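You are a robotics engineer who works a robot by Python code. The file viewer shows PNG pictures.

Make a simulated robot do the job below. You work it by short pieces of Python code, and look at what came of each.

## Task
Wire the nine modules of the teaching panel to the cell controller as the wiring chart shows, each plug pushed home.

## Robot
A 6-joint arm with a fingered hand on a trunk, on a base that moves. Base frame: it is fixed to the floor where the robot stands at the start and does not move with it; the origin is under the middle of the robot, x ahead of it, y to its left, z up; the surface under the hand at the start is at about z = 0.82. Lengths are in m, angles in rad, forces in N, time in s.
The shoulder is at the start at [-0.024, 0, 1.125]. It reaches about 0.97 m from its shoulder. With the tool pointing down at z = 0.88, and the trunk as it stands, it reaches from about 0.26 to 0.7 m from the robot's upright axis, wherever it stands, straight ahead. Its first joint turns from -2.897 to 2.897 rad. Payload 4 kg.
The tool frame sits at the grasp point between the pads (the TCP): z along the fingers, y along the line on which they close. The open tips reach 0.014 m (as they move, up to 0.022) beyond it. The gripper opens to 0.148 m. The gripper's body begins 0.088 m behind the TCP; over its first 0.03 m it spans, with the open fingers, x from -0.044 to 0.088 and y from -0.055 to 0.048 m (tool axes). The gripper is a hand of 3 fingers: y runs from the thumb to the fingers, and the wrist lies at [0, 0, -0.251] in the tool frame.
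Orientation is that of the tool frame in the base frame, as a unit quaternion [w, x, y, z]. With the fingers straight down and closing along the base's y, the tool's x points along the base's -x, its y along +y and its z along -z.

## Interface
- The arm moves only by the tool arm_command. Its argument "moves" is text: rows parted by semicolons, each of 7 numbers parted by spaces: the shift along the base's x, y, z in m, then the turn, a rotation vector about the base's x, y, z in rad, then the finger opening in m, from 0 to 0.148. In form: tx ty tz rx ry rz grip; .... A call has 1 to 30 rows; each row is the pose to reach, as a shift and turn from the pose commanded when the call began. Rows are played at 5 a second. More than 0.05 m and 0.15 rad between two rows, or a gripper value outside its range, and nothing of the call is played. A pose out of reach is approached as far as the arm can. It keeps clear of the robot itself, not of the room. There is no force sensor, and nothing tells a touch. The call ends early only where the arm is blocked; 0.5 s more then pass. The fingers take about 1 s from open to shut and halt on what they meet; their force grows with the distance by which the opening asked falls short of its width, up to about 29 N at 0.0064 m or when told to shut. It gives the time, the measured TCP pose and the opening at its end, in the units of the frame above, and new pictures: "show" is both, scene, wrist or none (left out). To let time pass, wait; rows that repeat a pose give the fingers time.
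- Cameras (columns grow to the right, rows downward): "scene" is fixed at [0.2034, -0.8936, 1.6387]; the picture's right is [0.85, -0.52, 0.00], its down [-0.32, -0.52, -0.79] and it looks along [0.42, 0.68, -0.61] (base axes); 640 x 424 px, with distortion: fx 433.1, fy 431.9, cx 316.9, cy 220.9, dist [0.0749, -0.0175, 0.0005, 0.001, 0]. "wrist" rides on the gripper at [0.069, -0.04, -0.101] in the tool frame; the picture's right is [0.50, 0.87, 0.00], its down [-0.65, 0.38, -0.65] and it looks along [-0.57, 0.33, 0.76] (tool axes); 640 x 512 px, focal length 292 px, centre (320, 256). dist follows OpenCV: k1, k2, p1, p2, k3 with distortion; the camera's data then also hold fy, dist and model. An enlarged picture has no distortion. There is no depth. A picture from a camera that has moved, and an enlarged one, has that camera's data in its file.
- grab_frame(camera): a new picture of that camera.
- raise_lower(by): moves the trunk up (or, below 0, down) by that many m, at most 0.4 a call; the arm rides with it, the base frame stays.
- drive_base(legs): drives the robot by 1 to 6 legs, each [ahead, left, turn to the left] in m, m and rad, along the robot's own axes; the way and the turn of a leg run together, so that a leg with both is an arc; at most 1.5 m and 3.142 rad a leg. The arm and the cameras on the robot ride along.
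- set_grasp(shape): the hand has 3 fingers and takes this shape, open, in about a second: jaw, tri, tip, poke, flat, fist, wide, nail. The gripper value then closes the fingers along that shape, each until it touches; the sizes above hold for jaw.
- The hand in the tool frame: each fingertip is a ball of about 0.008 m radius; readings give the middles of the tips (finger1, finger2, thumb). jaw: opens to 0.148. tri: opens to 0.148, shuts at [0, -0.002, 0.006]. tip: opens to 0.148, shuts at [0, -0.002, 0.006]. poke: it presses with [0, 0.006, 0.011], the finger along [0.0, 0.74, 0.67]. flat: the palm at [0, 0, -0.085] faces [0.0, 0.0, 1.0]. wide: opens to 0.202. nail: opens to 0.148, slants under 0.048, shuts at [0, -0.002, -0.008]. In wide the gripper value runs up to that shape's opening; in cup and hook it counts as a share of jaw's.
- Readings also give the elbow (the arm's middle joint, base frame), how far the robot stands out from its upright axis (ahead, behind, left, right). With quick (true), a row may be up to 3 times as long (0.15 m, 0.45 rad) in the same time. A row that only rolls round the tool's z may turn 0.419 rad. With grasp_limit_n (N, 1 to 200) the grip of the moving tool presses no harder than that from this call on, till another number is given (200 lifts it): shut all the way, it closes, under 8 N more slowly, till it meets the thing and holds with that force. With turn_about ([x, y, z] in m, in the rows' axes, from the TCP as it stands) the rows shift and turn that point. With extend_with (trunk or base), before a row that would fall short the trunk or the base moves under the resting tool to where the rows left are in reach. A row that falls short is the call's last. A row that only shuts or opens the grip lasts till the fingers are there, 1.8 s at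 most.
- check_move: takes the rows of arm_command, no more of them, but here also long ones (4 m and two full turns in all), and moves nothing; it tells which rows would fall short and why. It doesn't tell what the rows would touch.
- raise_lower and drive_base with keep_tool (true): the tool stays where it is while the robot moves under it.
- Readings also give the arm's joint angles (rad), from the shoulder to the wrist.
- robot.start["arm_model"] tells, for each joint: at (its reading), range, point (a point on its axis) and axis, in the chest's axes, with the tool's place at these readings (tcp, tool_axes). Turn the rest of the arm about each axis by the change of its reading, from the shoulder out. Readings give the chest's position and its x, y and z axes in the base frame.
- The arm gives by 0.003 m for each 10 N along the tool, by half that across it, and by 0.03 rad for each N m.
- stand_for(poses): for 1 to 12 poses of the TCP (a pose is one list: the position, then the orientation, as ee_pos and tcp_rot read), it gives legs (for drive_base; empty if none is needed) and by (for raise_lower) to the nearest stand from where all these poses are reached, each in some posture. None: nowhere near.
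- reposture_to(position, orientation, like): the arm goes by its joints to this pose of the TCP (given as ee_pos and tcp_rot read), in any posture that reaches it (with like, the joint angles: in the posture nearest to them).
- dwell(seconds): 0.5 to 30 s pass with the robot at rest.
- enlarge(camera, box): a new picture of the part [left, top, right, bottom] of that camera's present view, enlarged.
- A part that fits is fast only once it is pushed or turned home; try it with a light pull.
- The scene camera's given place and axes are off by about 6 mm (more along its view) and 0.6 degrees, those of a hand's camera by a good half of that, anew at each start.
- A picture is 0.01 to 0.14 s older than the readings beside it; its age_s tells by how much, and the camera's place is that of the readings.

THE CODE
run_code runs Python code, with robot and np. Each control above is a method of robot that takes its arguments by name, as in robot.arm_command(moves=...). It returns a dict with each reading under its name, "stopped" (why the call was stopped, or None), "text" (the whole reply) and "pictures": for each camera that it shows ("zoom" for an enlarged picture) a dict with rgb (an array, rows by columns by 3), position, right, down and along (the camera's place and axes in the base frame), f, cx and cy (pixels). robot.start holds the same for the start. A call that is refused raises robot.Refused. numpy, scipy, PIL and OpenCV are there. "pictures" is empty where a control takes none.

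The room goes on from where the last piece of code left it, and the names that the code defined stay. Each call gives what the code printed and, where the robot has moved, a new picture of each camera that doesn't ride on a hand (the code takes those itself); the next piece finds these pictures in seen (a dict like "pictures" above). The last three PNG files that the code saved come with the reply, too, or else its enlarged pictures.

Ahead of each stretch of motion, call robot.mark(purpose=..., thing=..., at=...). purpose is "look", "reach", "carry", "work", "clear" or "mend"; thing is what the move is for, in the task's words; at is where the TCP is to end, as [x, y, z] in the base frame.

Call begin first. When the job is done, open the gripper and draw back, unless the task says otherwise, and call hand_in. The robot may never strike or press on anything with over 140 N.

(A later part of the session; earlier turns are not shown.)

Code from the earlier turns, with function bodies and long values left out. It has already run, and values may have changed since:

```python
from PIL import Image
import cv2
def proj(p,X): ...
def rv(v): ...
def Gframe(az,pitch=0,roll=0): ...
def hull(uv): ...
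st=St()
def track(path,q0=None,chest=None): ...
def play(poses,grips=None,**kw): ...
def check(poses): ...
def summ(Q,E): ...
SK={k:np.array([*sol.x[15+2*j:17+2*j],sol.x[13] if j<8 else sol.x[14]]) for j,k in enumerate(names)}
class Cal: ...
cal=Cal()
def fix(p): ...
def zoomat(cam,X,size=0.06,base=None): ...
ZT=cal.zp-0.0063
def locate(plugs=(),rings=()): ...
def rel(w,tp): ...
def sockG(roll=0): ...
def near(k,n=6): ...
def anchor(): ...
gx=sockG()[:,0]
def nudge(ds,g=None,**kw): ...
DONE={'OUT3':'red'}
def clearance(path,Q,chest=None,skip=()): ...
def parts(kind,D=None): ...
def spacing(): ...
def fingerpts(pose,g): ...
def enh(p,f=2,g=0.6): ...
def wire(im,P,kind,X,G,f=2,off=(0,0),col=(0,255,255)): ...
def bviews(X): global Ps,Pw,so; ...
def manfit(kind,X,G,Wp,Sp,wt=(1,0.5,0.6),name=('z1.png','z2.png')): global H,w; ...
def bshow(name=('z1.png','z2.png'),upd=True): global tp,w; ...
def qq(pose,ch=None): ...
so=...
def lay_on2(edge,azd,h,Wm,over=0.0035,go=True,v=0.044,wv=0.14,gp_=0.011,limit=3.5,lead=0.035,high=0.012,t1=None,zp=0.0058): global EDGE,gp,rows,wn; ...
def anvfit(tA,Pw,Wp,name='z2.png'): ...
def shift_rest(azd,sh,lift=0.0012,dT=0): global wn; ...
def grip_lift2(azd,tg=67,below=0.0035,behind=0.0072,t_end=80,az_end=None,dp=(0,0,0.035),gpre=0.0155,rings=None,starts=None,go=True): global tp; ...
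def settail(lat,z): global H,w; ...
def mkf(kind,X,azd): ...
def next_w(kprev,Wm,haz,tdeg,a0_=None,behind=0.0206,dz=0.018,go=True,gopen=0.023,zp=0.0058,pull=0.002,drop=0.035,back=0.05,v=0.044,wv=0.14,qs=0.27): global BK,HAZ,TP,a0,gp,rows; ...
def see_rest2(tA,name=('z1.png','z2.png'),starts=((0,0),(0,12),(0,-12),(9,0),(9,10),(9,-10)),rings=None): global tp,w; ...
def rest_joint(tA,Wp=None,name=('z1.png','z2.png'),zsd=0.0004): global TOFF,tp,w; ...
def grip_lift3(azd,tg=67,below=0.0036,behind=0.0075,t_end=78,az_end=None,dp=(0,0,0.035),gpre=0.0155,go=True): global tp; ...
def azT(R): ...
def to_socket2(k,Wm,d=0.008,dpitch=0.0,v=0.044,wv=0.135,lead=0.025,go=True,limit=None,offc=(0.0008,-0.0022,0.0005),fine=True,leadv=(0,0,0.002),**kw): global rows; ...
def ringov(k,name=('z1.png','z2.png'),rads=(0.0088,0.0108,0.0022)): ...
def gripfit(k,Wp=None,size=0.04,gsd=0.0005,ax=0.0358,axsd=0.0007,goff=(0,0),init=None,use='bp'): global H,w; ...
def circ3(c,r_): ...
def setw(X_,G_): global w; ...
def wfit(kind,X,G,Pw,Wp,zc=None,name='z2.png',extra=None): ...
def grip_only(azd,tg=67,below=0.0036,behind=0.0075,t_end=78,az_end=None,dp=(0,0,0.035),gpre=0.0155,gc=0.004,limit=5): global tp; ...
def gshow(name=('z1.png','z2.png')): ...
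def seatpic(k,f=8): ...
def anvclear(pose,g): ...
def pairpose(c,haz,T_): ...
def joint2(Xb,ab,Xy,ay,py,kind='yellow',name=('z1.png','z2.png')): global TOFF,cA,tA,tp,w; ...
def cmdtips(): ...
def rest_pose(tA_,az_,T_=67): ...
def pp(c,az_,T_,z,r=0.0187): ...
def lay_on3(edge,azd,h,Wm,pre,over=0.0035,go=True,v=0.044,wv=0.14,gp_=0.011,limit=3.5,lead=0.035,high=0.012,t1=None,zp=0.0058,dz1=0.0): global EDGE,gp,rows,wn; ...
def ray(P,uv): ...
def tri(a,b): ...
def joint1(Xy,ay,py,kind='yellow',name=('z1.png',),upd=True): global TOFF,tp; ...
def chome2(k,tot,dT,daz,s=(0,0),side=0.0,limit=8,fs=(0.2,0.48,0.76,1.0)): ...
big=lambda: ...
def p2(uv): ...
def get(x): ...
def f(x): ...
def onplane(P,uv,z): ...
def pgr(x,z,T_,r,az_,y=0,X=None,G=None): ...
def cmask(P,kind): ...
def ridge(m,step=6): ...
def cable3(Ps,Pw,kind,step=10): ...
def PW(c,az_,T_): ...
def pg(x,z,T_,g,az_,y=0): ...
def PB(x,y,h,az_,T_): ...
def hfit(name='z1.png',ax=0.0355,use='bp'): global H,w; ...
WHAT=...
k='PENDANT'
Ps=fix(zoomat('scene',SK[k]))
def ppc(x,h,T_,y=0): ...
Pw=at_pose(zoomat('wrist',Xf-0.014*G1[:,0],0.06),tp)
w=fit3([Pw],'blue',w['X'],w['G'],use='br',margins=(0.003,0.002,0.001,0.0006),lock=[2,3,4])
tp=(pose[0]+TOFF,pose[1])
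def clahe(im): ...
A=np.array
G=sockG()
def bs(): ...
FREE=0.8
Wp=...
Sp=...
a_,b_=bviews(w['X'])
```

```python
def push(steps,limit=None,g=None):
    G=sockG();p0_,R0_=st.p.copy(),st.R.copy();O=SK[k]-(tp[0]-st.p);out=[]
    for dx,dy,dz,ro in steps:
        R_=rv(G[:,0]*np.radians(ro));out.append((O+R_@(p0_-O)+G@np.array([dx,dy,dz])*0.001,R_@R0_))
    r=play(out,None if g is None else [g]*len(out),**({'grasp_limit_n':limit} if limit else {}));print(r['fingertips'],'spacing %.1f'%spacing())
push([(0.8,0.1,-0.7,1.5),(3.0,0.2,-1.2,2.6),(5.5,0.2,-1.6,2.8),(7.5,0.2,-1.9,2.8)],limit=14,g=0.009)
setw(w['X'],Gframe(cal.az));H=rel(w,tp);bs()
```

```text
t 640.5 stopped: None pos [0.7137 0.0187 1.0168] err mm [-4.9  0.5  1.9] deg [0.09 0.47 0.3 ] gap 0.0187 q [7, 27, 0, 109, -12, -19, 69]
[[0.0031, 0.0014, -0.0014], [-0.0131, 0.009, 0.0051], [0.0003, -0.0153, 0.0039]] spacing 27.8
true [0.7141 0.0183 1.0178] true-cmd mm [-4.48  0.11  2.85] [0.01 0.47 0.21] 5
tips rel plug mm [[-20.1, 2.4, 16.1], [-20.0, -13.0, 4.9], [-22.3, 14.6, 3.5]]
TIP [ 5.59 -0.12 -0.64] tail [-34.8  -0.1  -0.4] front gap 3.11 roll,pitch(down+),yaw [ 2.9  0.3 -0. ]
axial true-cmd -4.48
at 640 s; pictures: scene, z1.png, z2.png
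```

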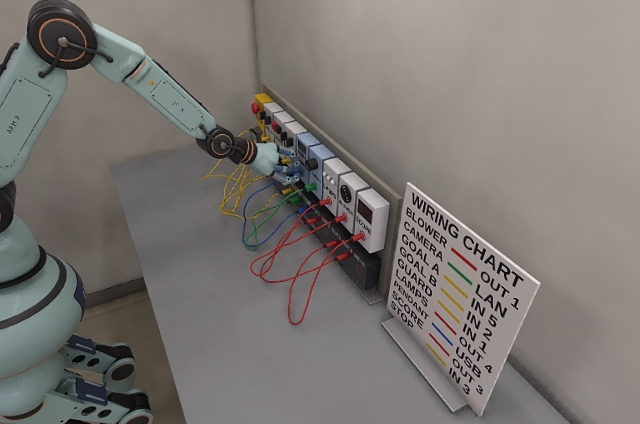

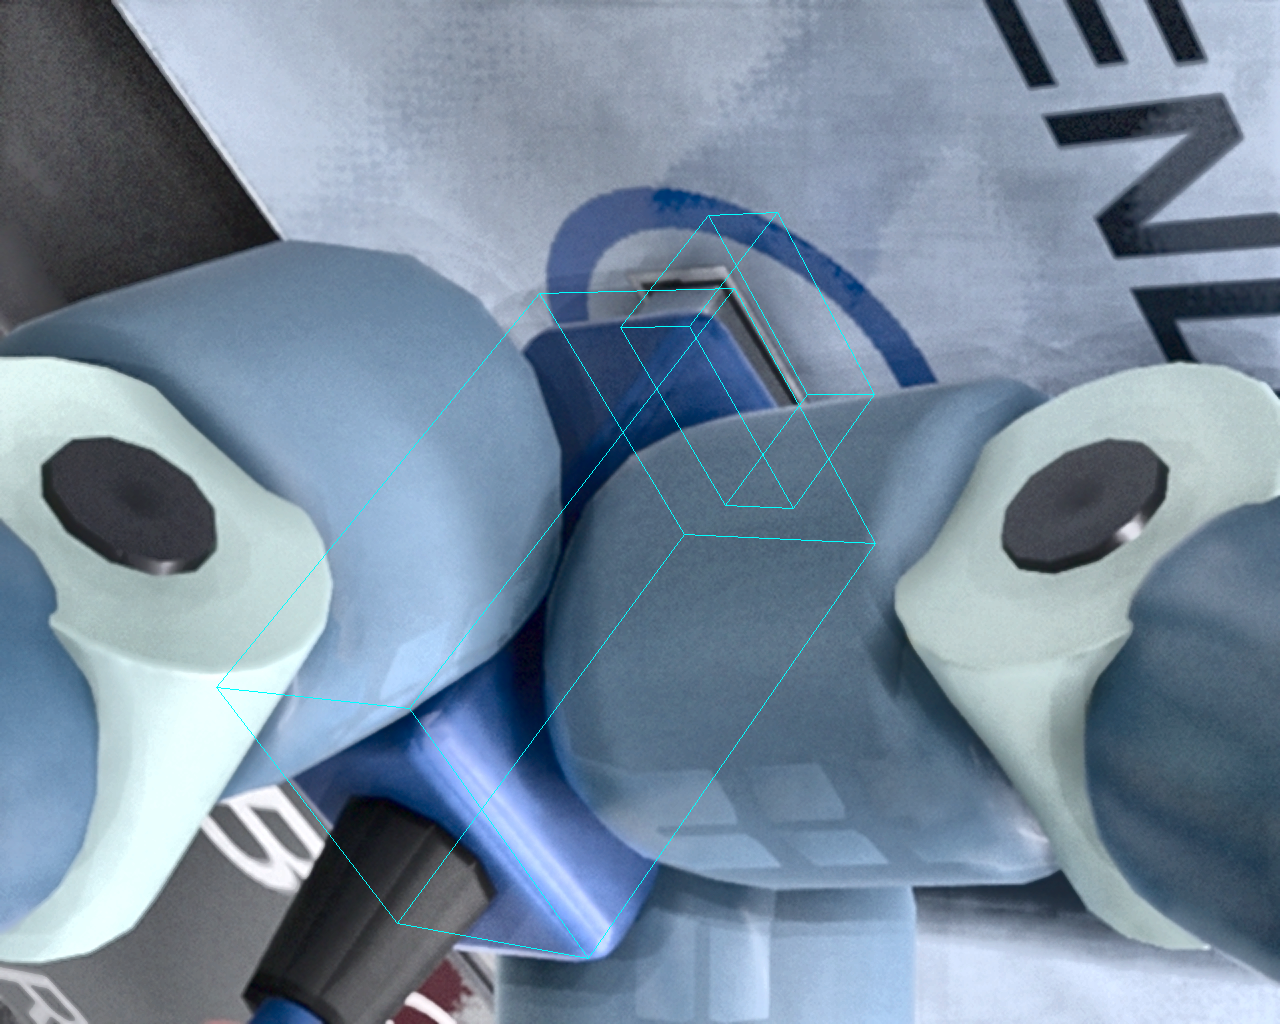

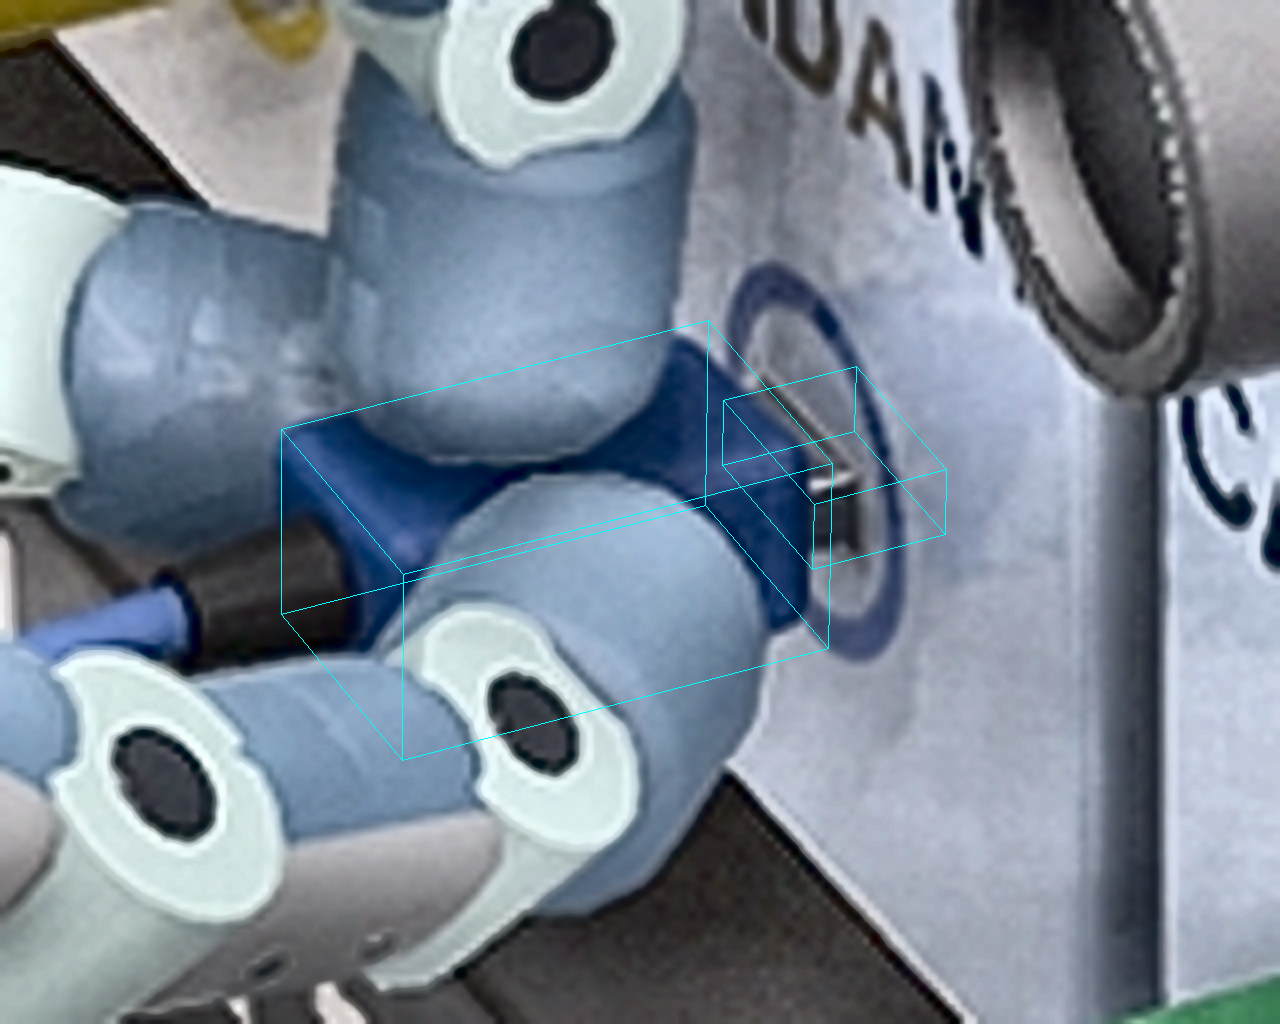

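```python
setw(SK[k]-0.0043*gx,sockG());H=rel(w,tp)
push([(2.5,0.0,-0.7,0),(5.2,0.0,-1.4,0),(7.5,0.0,-2.0,0)],limit=18,g=0.009);bs();print('lag %.1f'%(FREE-(tp[0]-st.p)@gx*1000))
a_,b_=bviews(SK[k]);Image.fromarray(wire(clahe(a_),Pw,'blue',SK[k],sockG())).save('z1.png');Image.fromarray(wire(clahe(b_),Ps,'blue',SK[k],sockG(),8,so)).save('z2.png')
```

```text
t 641.5 stopped: None pos [0.7185 0.0181 1.017 ] err mm [-7.6  0.4  4.1] deg [-0.01  0.44  0.25] gap 0.0185 q [7, 27, 0, 108, -12, -19, 69]
[[0.0019, 0.0003, -0.0009], [-0.0121, 0.008, 0.0036], [-0.0008, -0.0144, 0.0054]] spacing 25.2
true [0.7189 0.0181 1.0177] true-cmd mm [-7.19  0.42  4.76] [0.03 0.48 0.21] 5
tips rel plug mm [[-19.3, 1.8, 14.1], [-19.8, -12.0, 4.9], [-20.0, 13.0, 2.5]]
TIP [ 9.17  0.11 -0.09] tail [-31.2   0.1  -0.1] front gap -0.47 roll,pitch(down+),yaw [0. 0. 0.]
axial true-cmd -7.20
lag 8.0
at 641 s; pictures: scene, z1.png, z2.png
```

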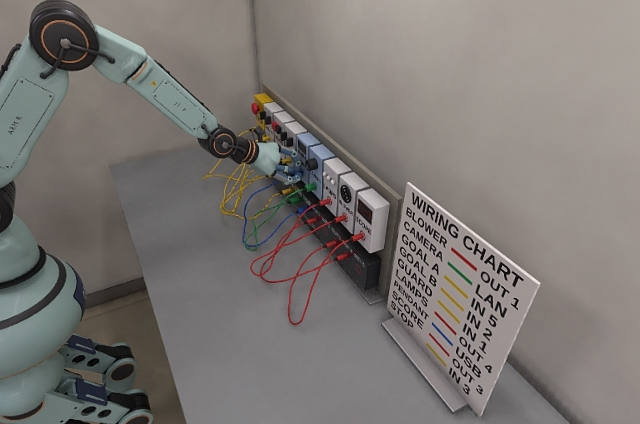

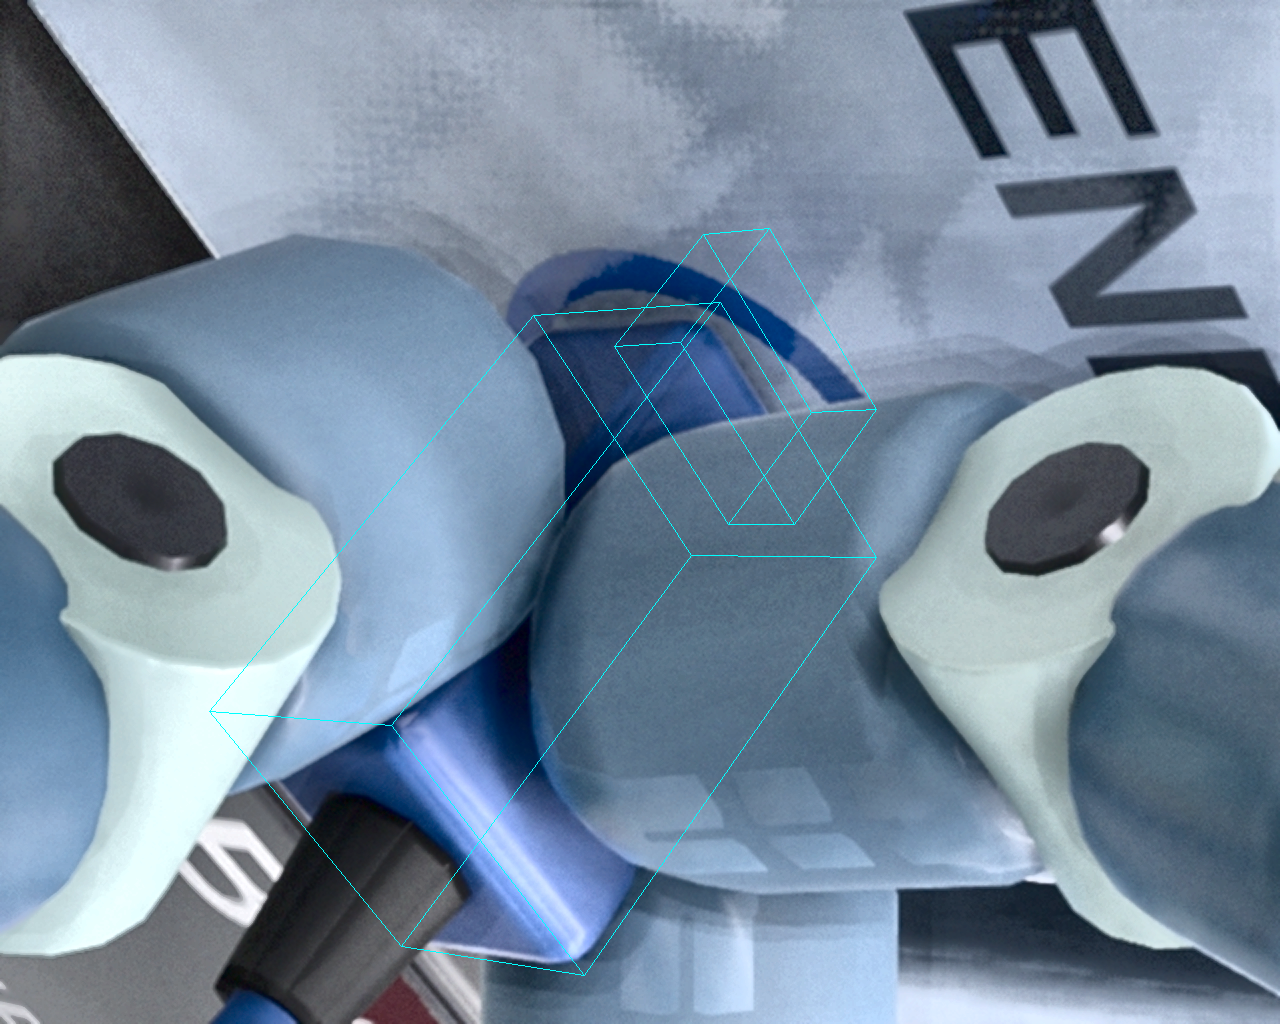

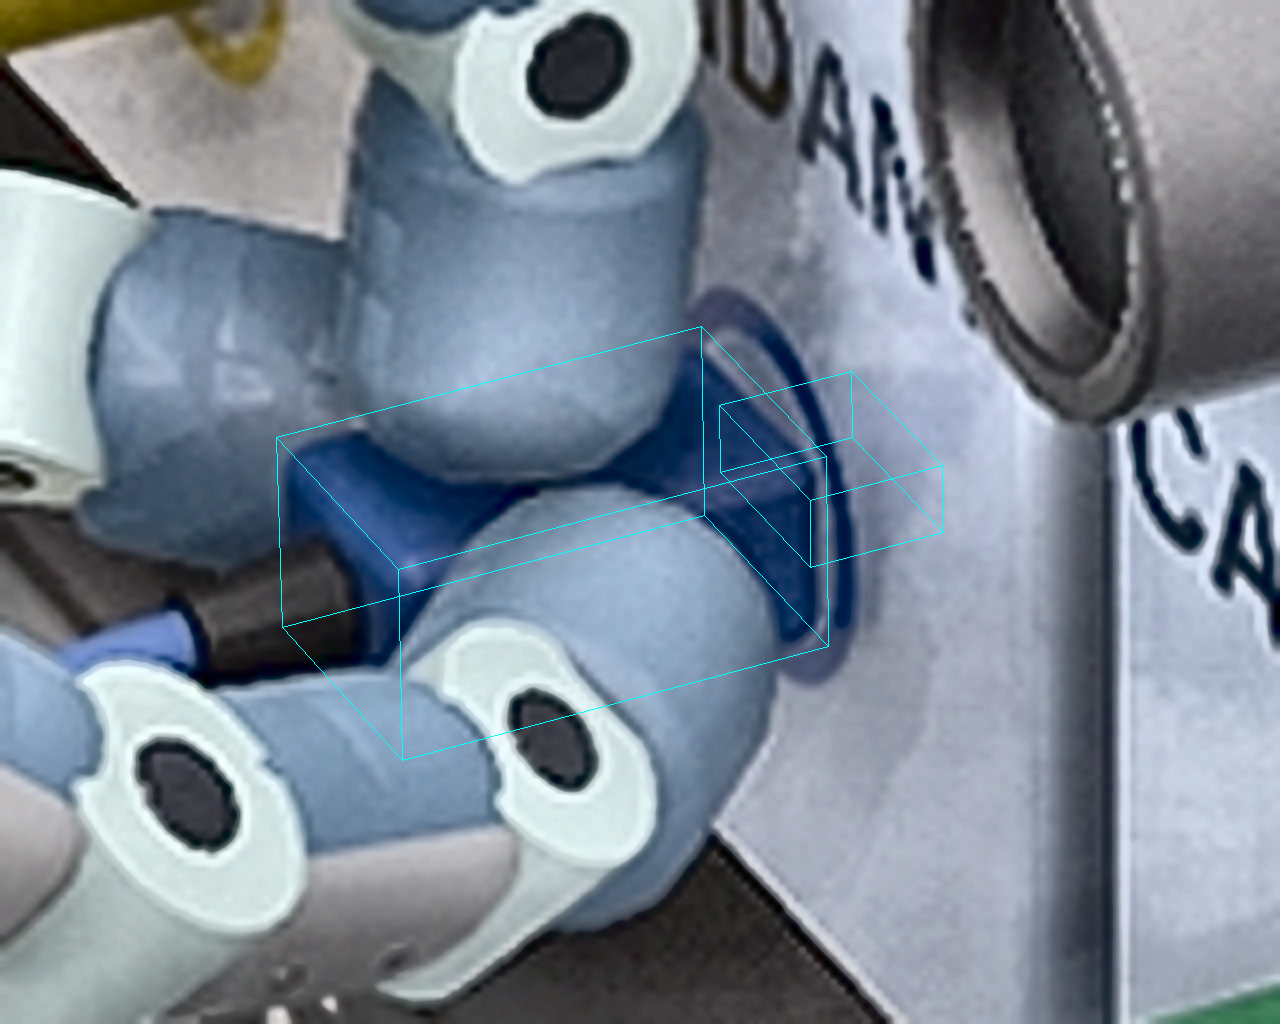

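```python
b0=clahe(b_);t0=tp[0].copy()
push([(1.5,0.0,-0.3,0),(2.7,0.0,-0.5,0)],limit=20,g=0.009);tp=locate([],near(k,8));anchor();print('moved',np.round(sockG().T@(tp[0]-t0)*1000,2),'lag %.1f'%(FREE-(tp[0]-st.p)@gx*1000))
a_,b_=bviews(SK[k]);Image.fromarray(wire(clahe(a_),Pw,'blue',SK[k],sockG())).save('z1.png');Image.fromarray(wire(clahe(b_),Ps,'blue',SK[k],sockG(),8,so)).save('z2.png')
```

```text
t 642.1 stopped: None pos [0.7192 0.0189 1.0164] err mm [-9.6  1.4  4. ] deg [0.09 0.47 0.3 ] gap 0.0188 q [7, 27, 0, 108, -12, -18, 69]
[[0.0007, 0.0008, -0.0012], [-0.0121, 0.008, 0.0036], [-0.0001, -0.0157, 0.0037]] spacing 26.6
true [0.7201 0.0178 1.018 ] true-cmd mm [-8.68  0.38  5.54] [0.09 0.55 0.28] 3
moved [ 1.21 -0.15  0.28] lag 9.5
at 642 s; pictures: scene, z1.png, z2.png
```

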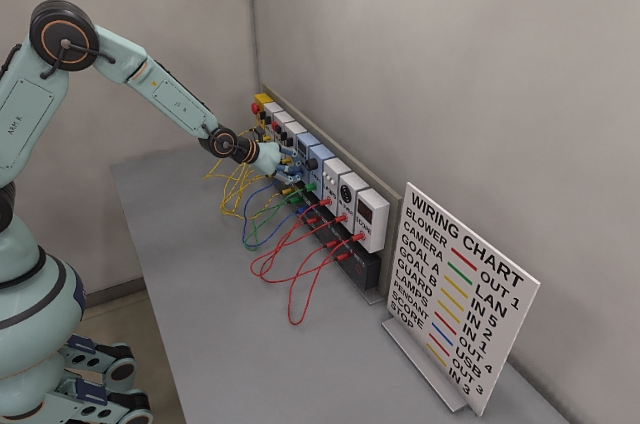

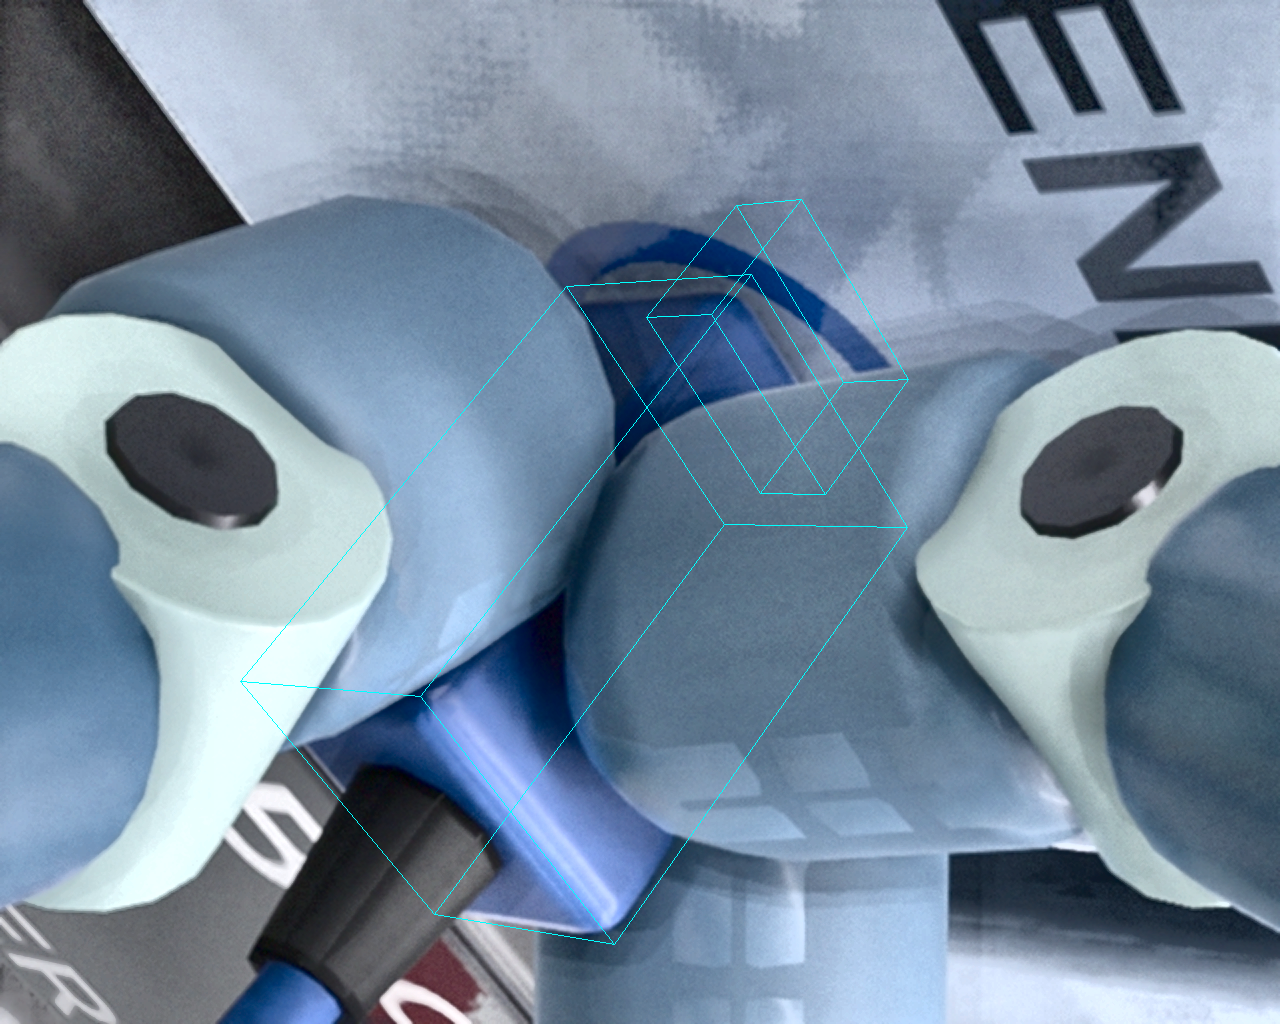

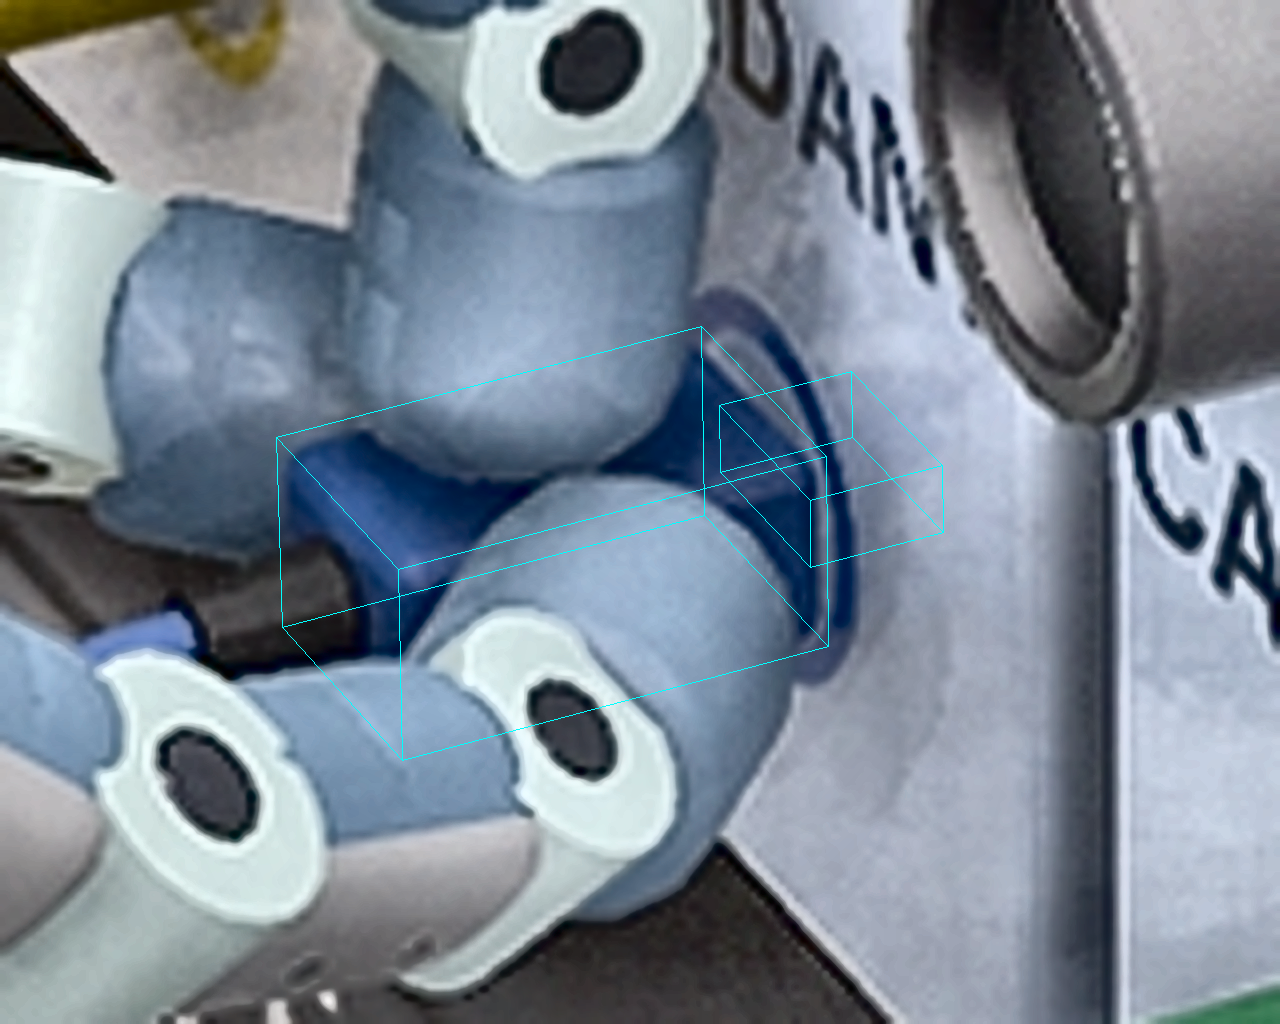

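```python
G=sockG();l=G.T@(tp[0]-st.p)*1000;print(l)
a0=(st.p+G@np.array([l[0]-FREE-2.6,l[1]*0.5,l[2]-1.4-0.3])*0.001,st.R.copy());t0=tp[0].copy()
robot.mark(purpose='work',thing='plug in PENDANT: light pull',at=[float(x) for x in a0[0]])
play([((st.p+a0[0])/2,st.R),a0]);print(st.r['fingertips'])
tp=locate([],near(k,8));anchor();print('moved',np.round(G.T@(tp[0]-t0)*1000,2),'lag %.1f'%(FREE-(tp[0]-st.p)@gx*1000))
print('tips rel socket',[np.round(G.T@(tp[0]+tp[1]@np.array(t_)-SK[k])*1000,1).tolist() for t_ in st.r['fingertips']])
a_,b_=bviews(SK[k]);Image.fromarray(wire(clahe(a_),Pw,'blue',SK[k],sockG())).save('z1.png');Image.fromarray(wire(clahe(b_),Ps,'blue',SK[k],sockG(),8,so)).save('z2.png')
```

```text
[-8.6877 -0.2688  5.5409]
t 642.9 stopped: None pos [0.7181 0.0179 1.016 ] err mm [ 1.4 -0.3 -0.3] deg [0.13 0.17 0.11] gap 0.0182 q [7, 27, 0, 109, -12, -19, 69]
[[0.0024, 0.0013, -0.0014], [-0.0123, 0.0087, 0.0048], [-0.0001, -0.0157, 0.0037]]
true [0.7182 0.0181 1.0181] true-cmd mm [ 1.53 -0.14  1.82] [0.1  0.17 0.17] 4
moved [-1.87  0.1   0.12] lag -0.7
tips rel socket [[-19.4, 1.2, 15.5], [-18.9, -12.6, 4.7], [-21.6, 14.6, 3.7]]
at 643 s; pictures: scene, z1.png, z2.png
```

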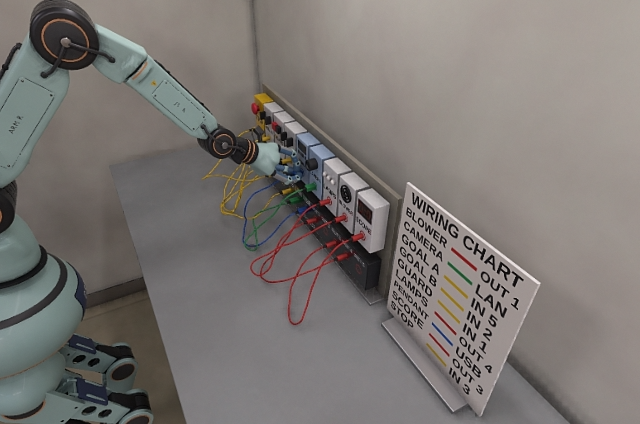

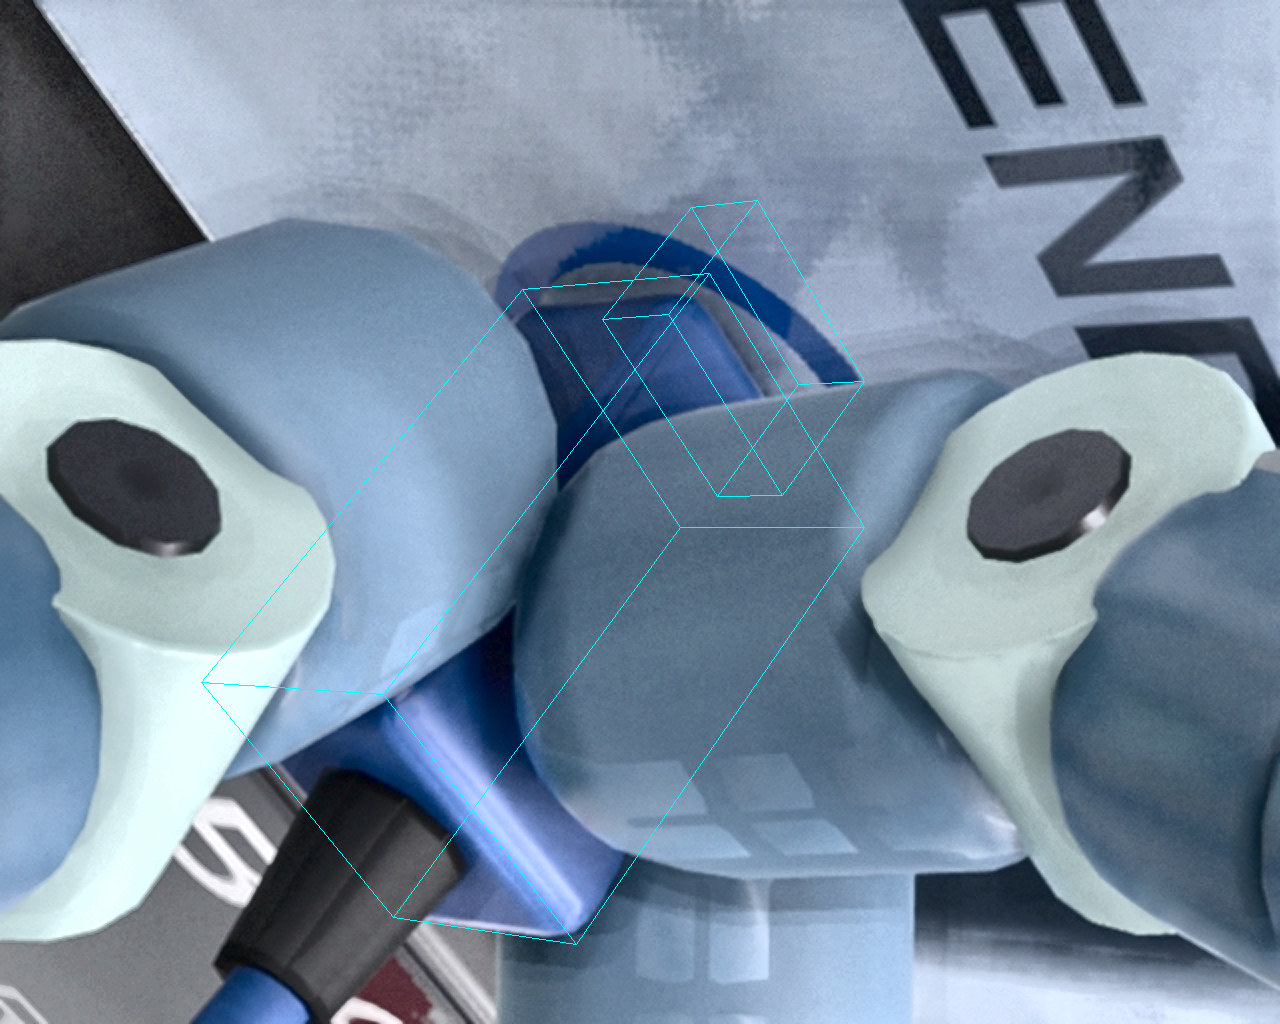

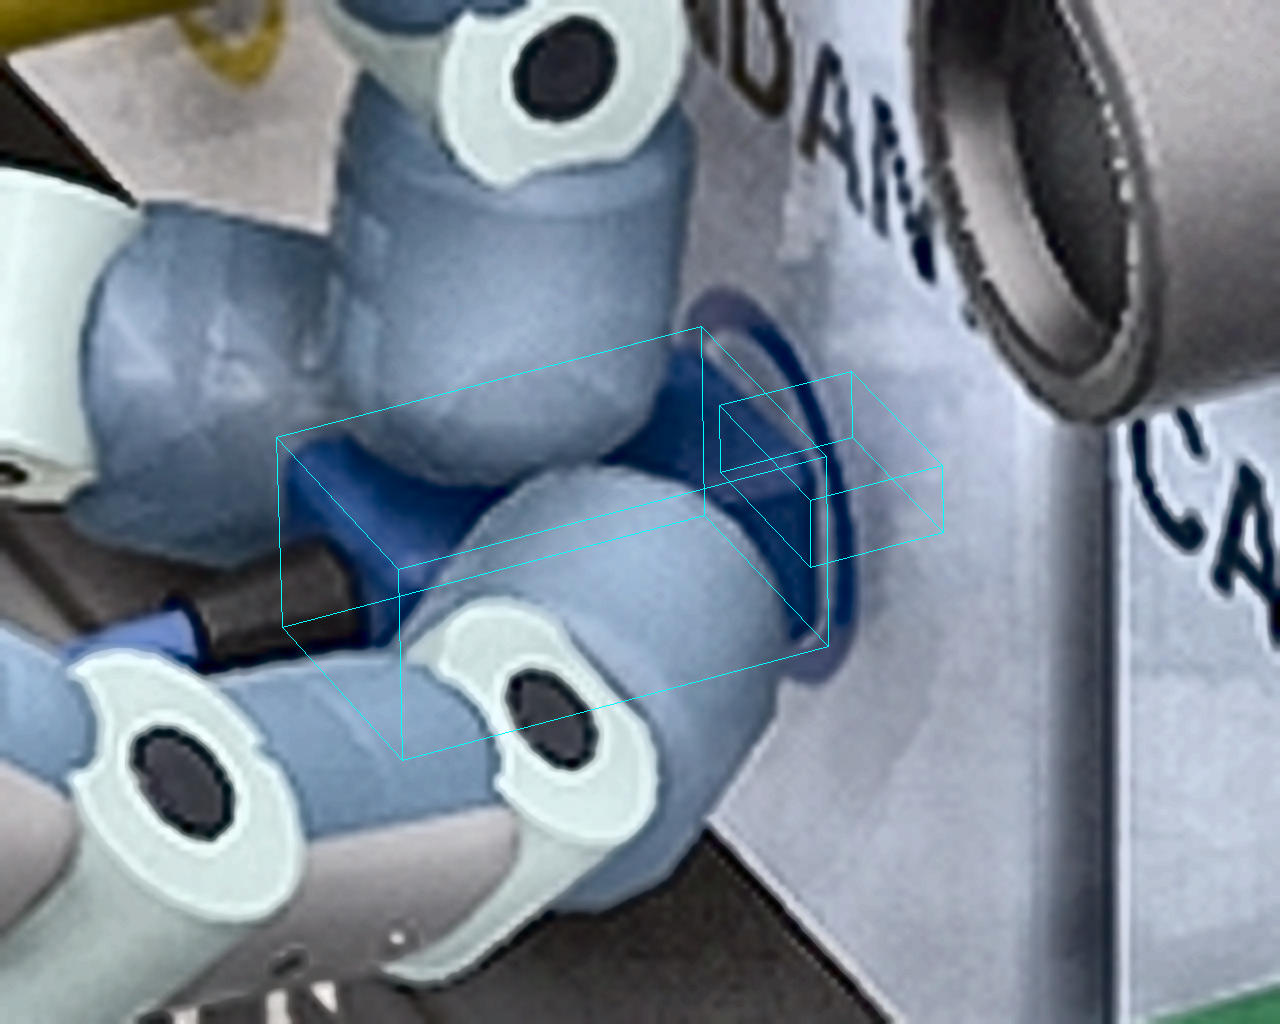

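```python
def spic(kk,f=8):
    P=fix(zoomat('scene',SK[kk]));o=proj(P,SK[kk]-0.016*gx).astype(int)-[60,45];b=cv2.resize(enh(P,1)[o[1]:o[1]+90,o[0]:o[0]+120],None,fx=f,fy=f,interpolation=cv2.INTER_CUBIC)
    for q_ in parts('blue')[:3:2]: cv2.polylines(b,[((hull(proj(P,SK[kk]+q_@sockG().T))-o)*f).astype(np.int32)],True,(0,255,255),1)
    return b
Image.fromarray(spic('USB',10)).save('z1.png');Image.fromarray(spic('PENDANT',10)).save('z2.png')
a_,b_=bviews(SK[k]);a_=clahe(a_)
for q_ in parts('blue')[:3:2]: cv2.polylines(a_,[(hull(proj(Pw,SK[k]+q_@sockG().T))*2).astype(np.int32)],True,(0,255,255),1)
Image.fromarray(a_).save('z3.png')
```

```text
at 643 s; pictures: z1.png, z2.png, z3.png
```

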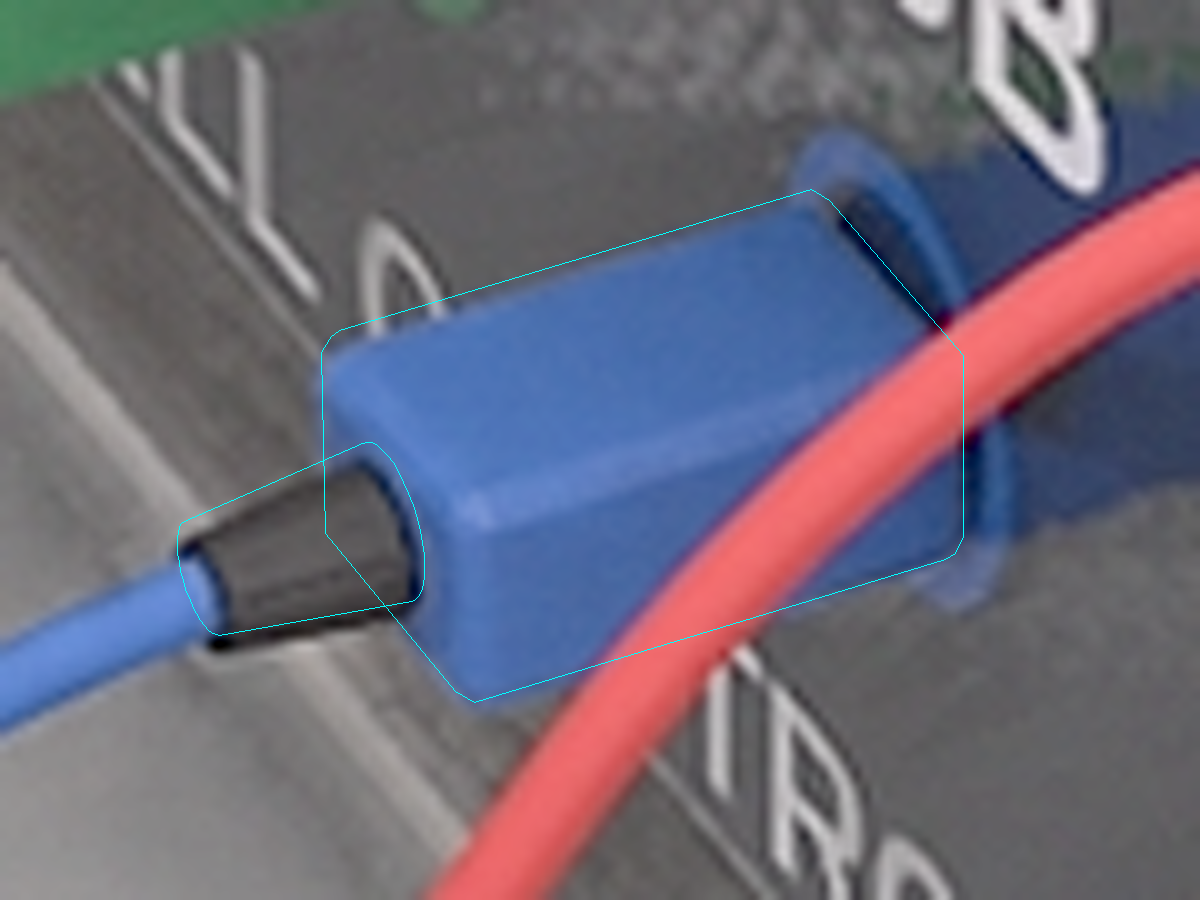

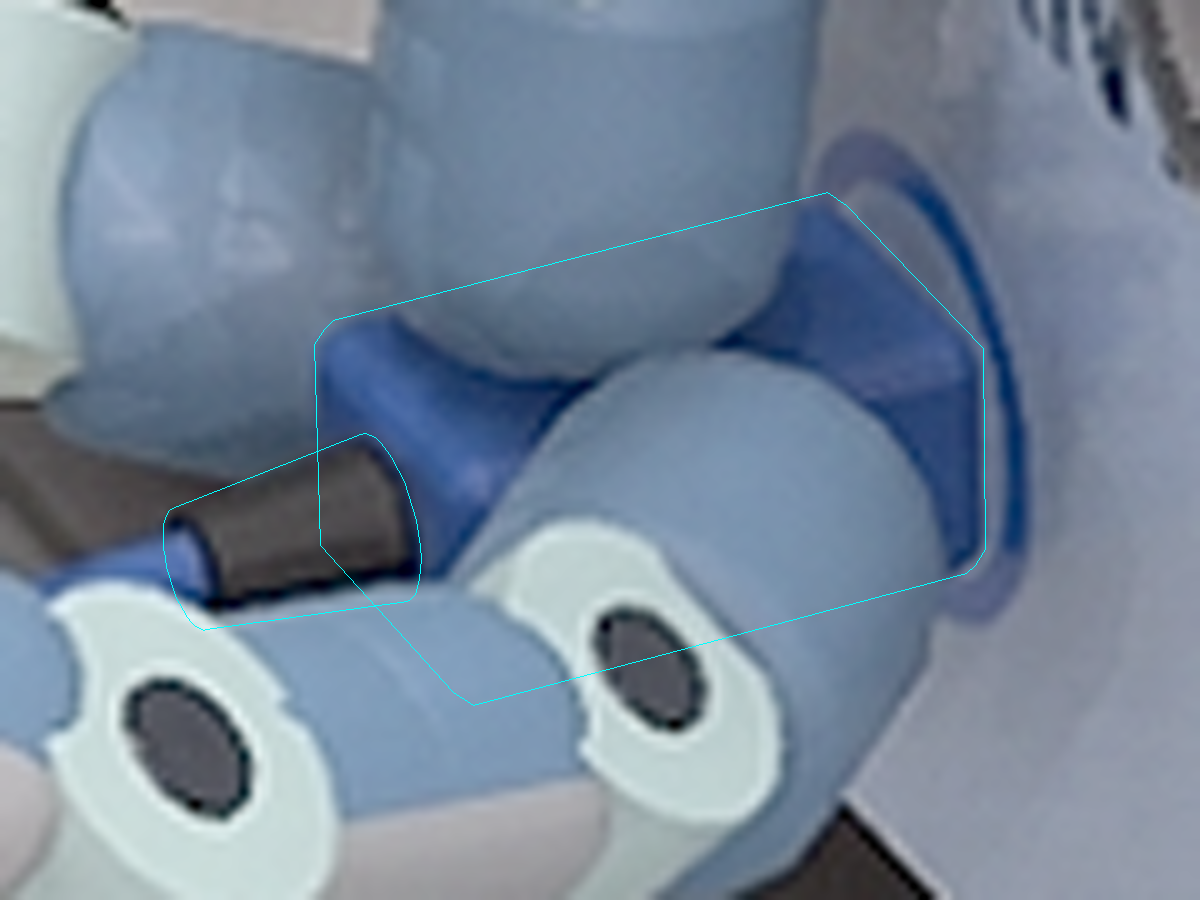

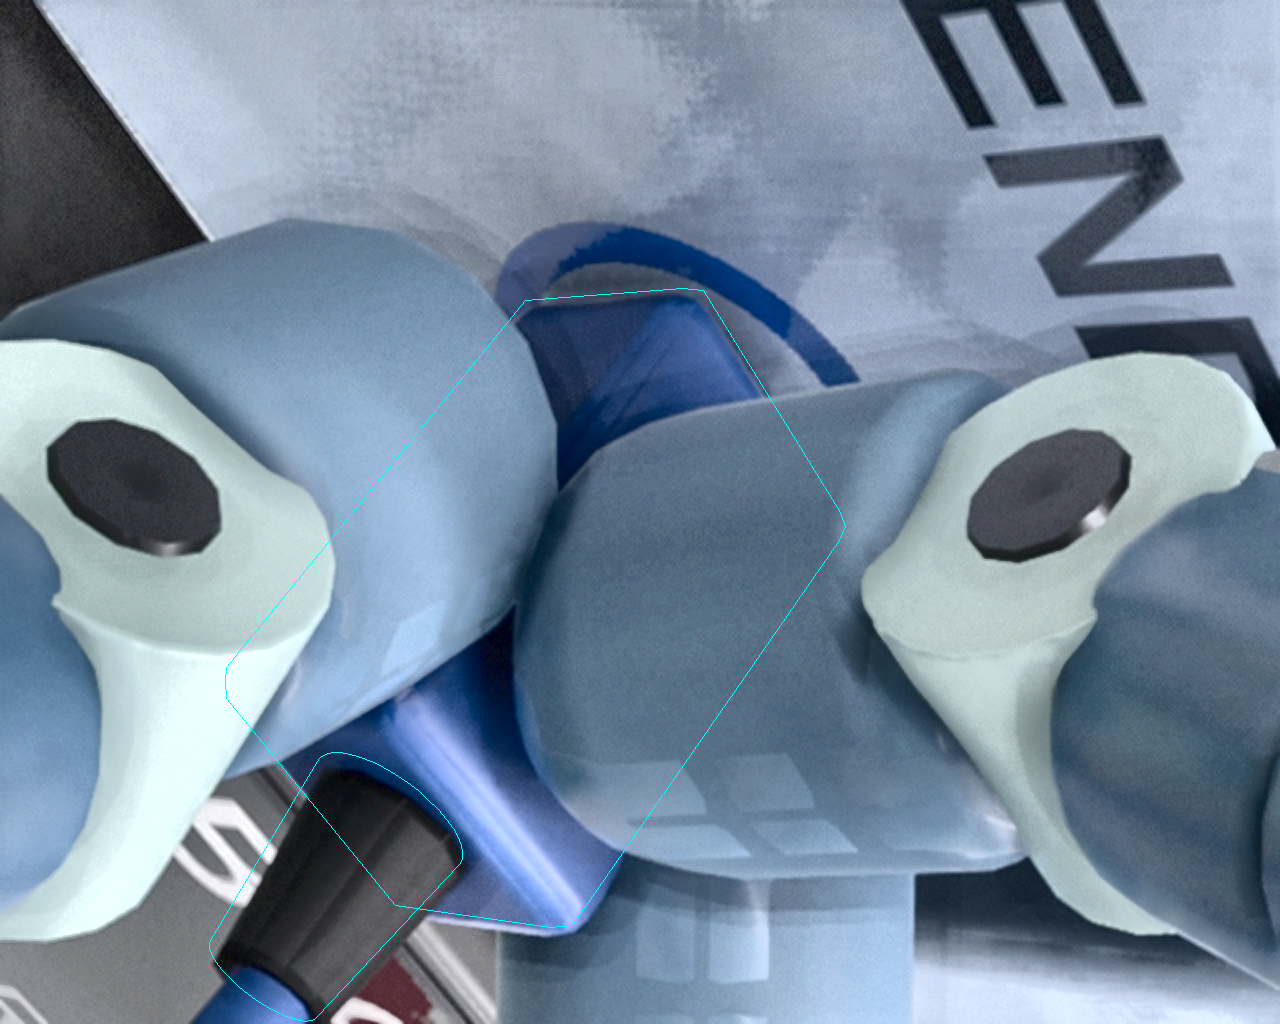

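```python
DONE['PENDANT']='blue';G=sockG();R0_=st.R.copy();t_=np.array(st.r['fingertips']);cl=(t_[1]+t_[2])/2;c0=st.p+R0_@cl+0.0008*gx;az0,T0=azT(R0_)
def piv(dT,d): R_=rv(-G[:,1]*np.radians(dT))@R0_;return c0+G@np.array(d)*0.001-R_@cl,R_
rows=[piv(6,[0,0,0]),piv(13,[0,0,0]),piv(17,[-1,0,0.5]),piv(17,[-12,0,2]),piv(15,[-38,1,10]),piv(10,[-70,2,28]),piv(4,[-100,3,52]),piv(-2,[-124,3,76]),piv(-6,[-136,3,91]),piv(-7,[-139,3,96])]
gs=[0.009,0.017,0.026,0.028,0.032,0.045,0.06,0.07,0.07,0.07]
d_=tp[0]-st.p
print([np.round(max((G.T@(q-SK[k]))[0] for q in fingerpts((r_[0]+d_,r_[1]),g_)[0])*1000+10,1) for r_,g_ in zip(rows,gs)],[round(azT(r_[1])[1]) for r_ in rows])
Q,E=track(rows);summ(Q,E);clearance(rows,Q,skip=['PENDANT']);c_=check(rows).split('\n')[0];print(c_)
```

```text
[np.float64(1.4), np.float64(0.8), np.float64(-0.4), np.float64(-11.2), np.float64(-35.5), np.float64(-62.4), np.float64(-85.2), np.float64(-102.4), np.float64(-111.7), np.float64(-114.1)] [62, 69, 73, 73, 71, 66, 60, 54, 50, 49]
q start [7, 28, 0, 113, -7, -30, 64] end [7, 0, 0, 127, -50, -5, 107] min|q6| 5 limit margin 17 ikerr 0.0000
clear {'panel': (-0.002, 'tips', 0.0), 'board': (0.038, 'tips', 0.0), 'knobs': (0.028, 'knuckle', 0.0), 'plugs': (0.027, 'knuckle', 0.11)}
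every row is in reach
at 643 s; pictures: scene
```

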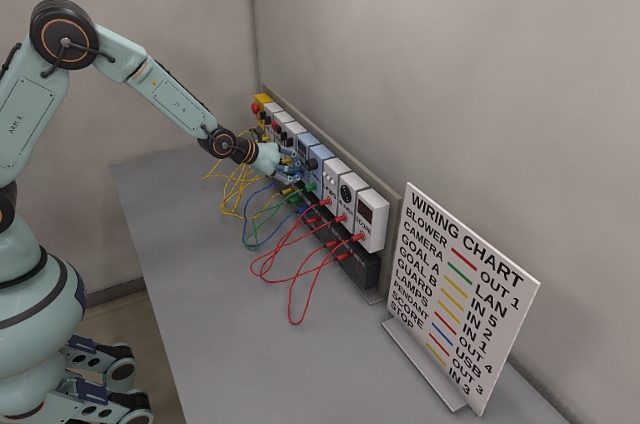

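```python
rows=[piv(7.5,[0,0,0]),piv(15.5,[0,0,0]),piv(21,[-0.5,0,0.3]),piv(21,[-9,0,1.5]),piv(20,[-34,1,8]),piv(17,[-66,2,25]),piv(13,[-96,3,48]),piv(9,[-119,3,70]),piv(6.5,[-131,3,84]),piv(6,[-134,3,88])]
gs=[0.009,0.013,0.025,0.028,0.031,0.038,0.055,0.07,0.08,0.08]
print([np.round(max((G.T@(q-SK[k]))[0] for q in fingerpts((r_[0]+d_,r_[1]),g_)[0])*1000+10,1) for r_,g_ in zip(rows,gs)],[round(azT(r_[1])[1]) for r_ in rows])
Q,E=track(rows);summ(Q,E);clearance(rows,Q,skip=['PENDANT']);c_=check(rows).split('\n')[0];print(c_)
if 'every row' in c_:
    robot.mark(purpose='clear',thing='blue plug in PENDANT: let go and draw back',at=[float(x) for x in rows[-1][0]])
    play(rows,gs,grasp_limit_n=8)
    Image.fromarray(spic('PENDANT',8)).save('z1.png');Image.fromarray(enh(fix(zoomat('scene',np.array([0.66,0.0,ZT+0.11]),0.52)))).save('z2.png');Image.fromarray(enh(robot.grab_frame(camera='wrist')['pictures']['wrist'])).save('z3.png')
```

```text
[np.float64(1.0), np.float64(-0.8), np.float64(-1.9), np.float64(-10.1), np.float64(-34.2), np.float64(-63.7), np.float64(-88.4), np.float64(-105.5), np.float64(-113.3), np.float64(-115.9)] [63, 71, 77, 77, 76, 73, 69, 65, 62, 62]
q start [7, 28, 0, 113, -7, -33, 64] end [7, 3, 0, 136, -9, -28, 66] min|q6| 28 limit margin 11 ikerr 0.0000
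clear {'panel': (-0.002, 'tips', 0.0), 'board': (0.038, 'tips', 0.0), 'knobs': (0.028, 'knuckle', 0.0), 'plugs': (0.027, 'knuckle', 0.11)}
every row is in reach
t 645.3 stopped: None pos [0.5828 0.0294 1.1042] err mm [-0.4 -1.8 -0.1] deg [ 0.22 -0.14  0.16] gap 0.0795 q [8, 3, 0, 136, -10, -28, 67]
at 645 s; pictures: scene, z1.png, z2.png, z3.png
```

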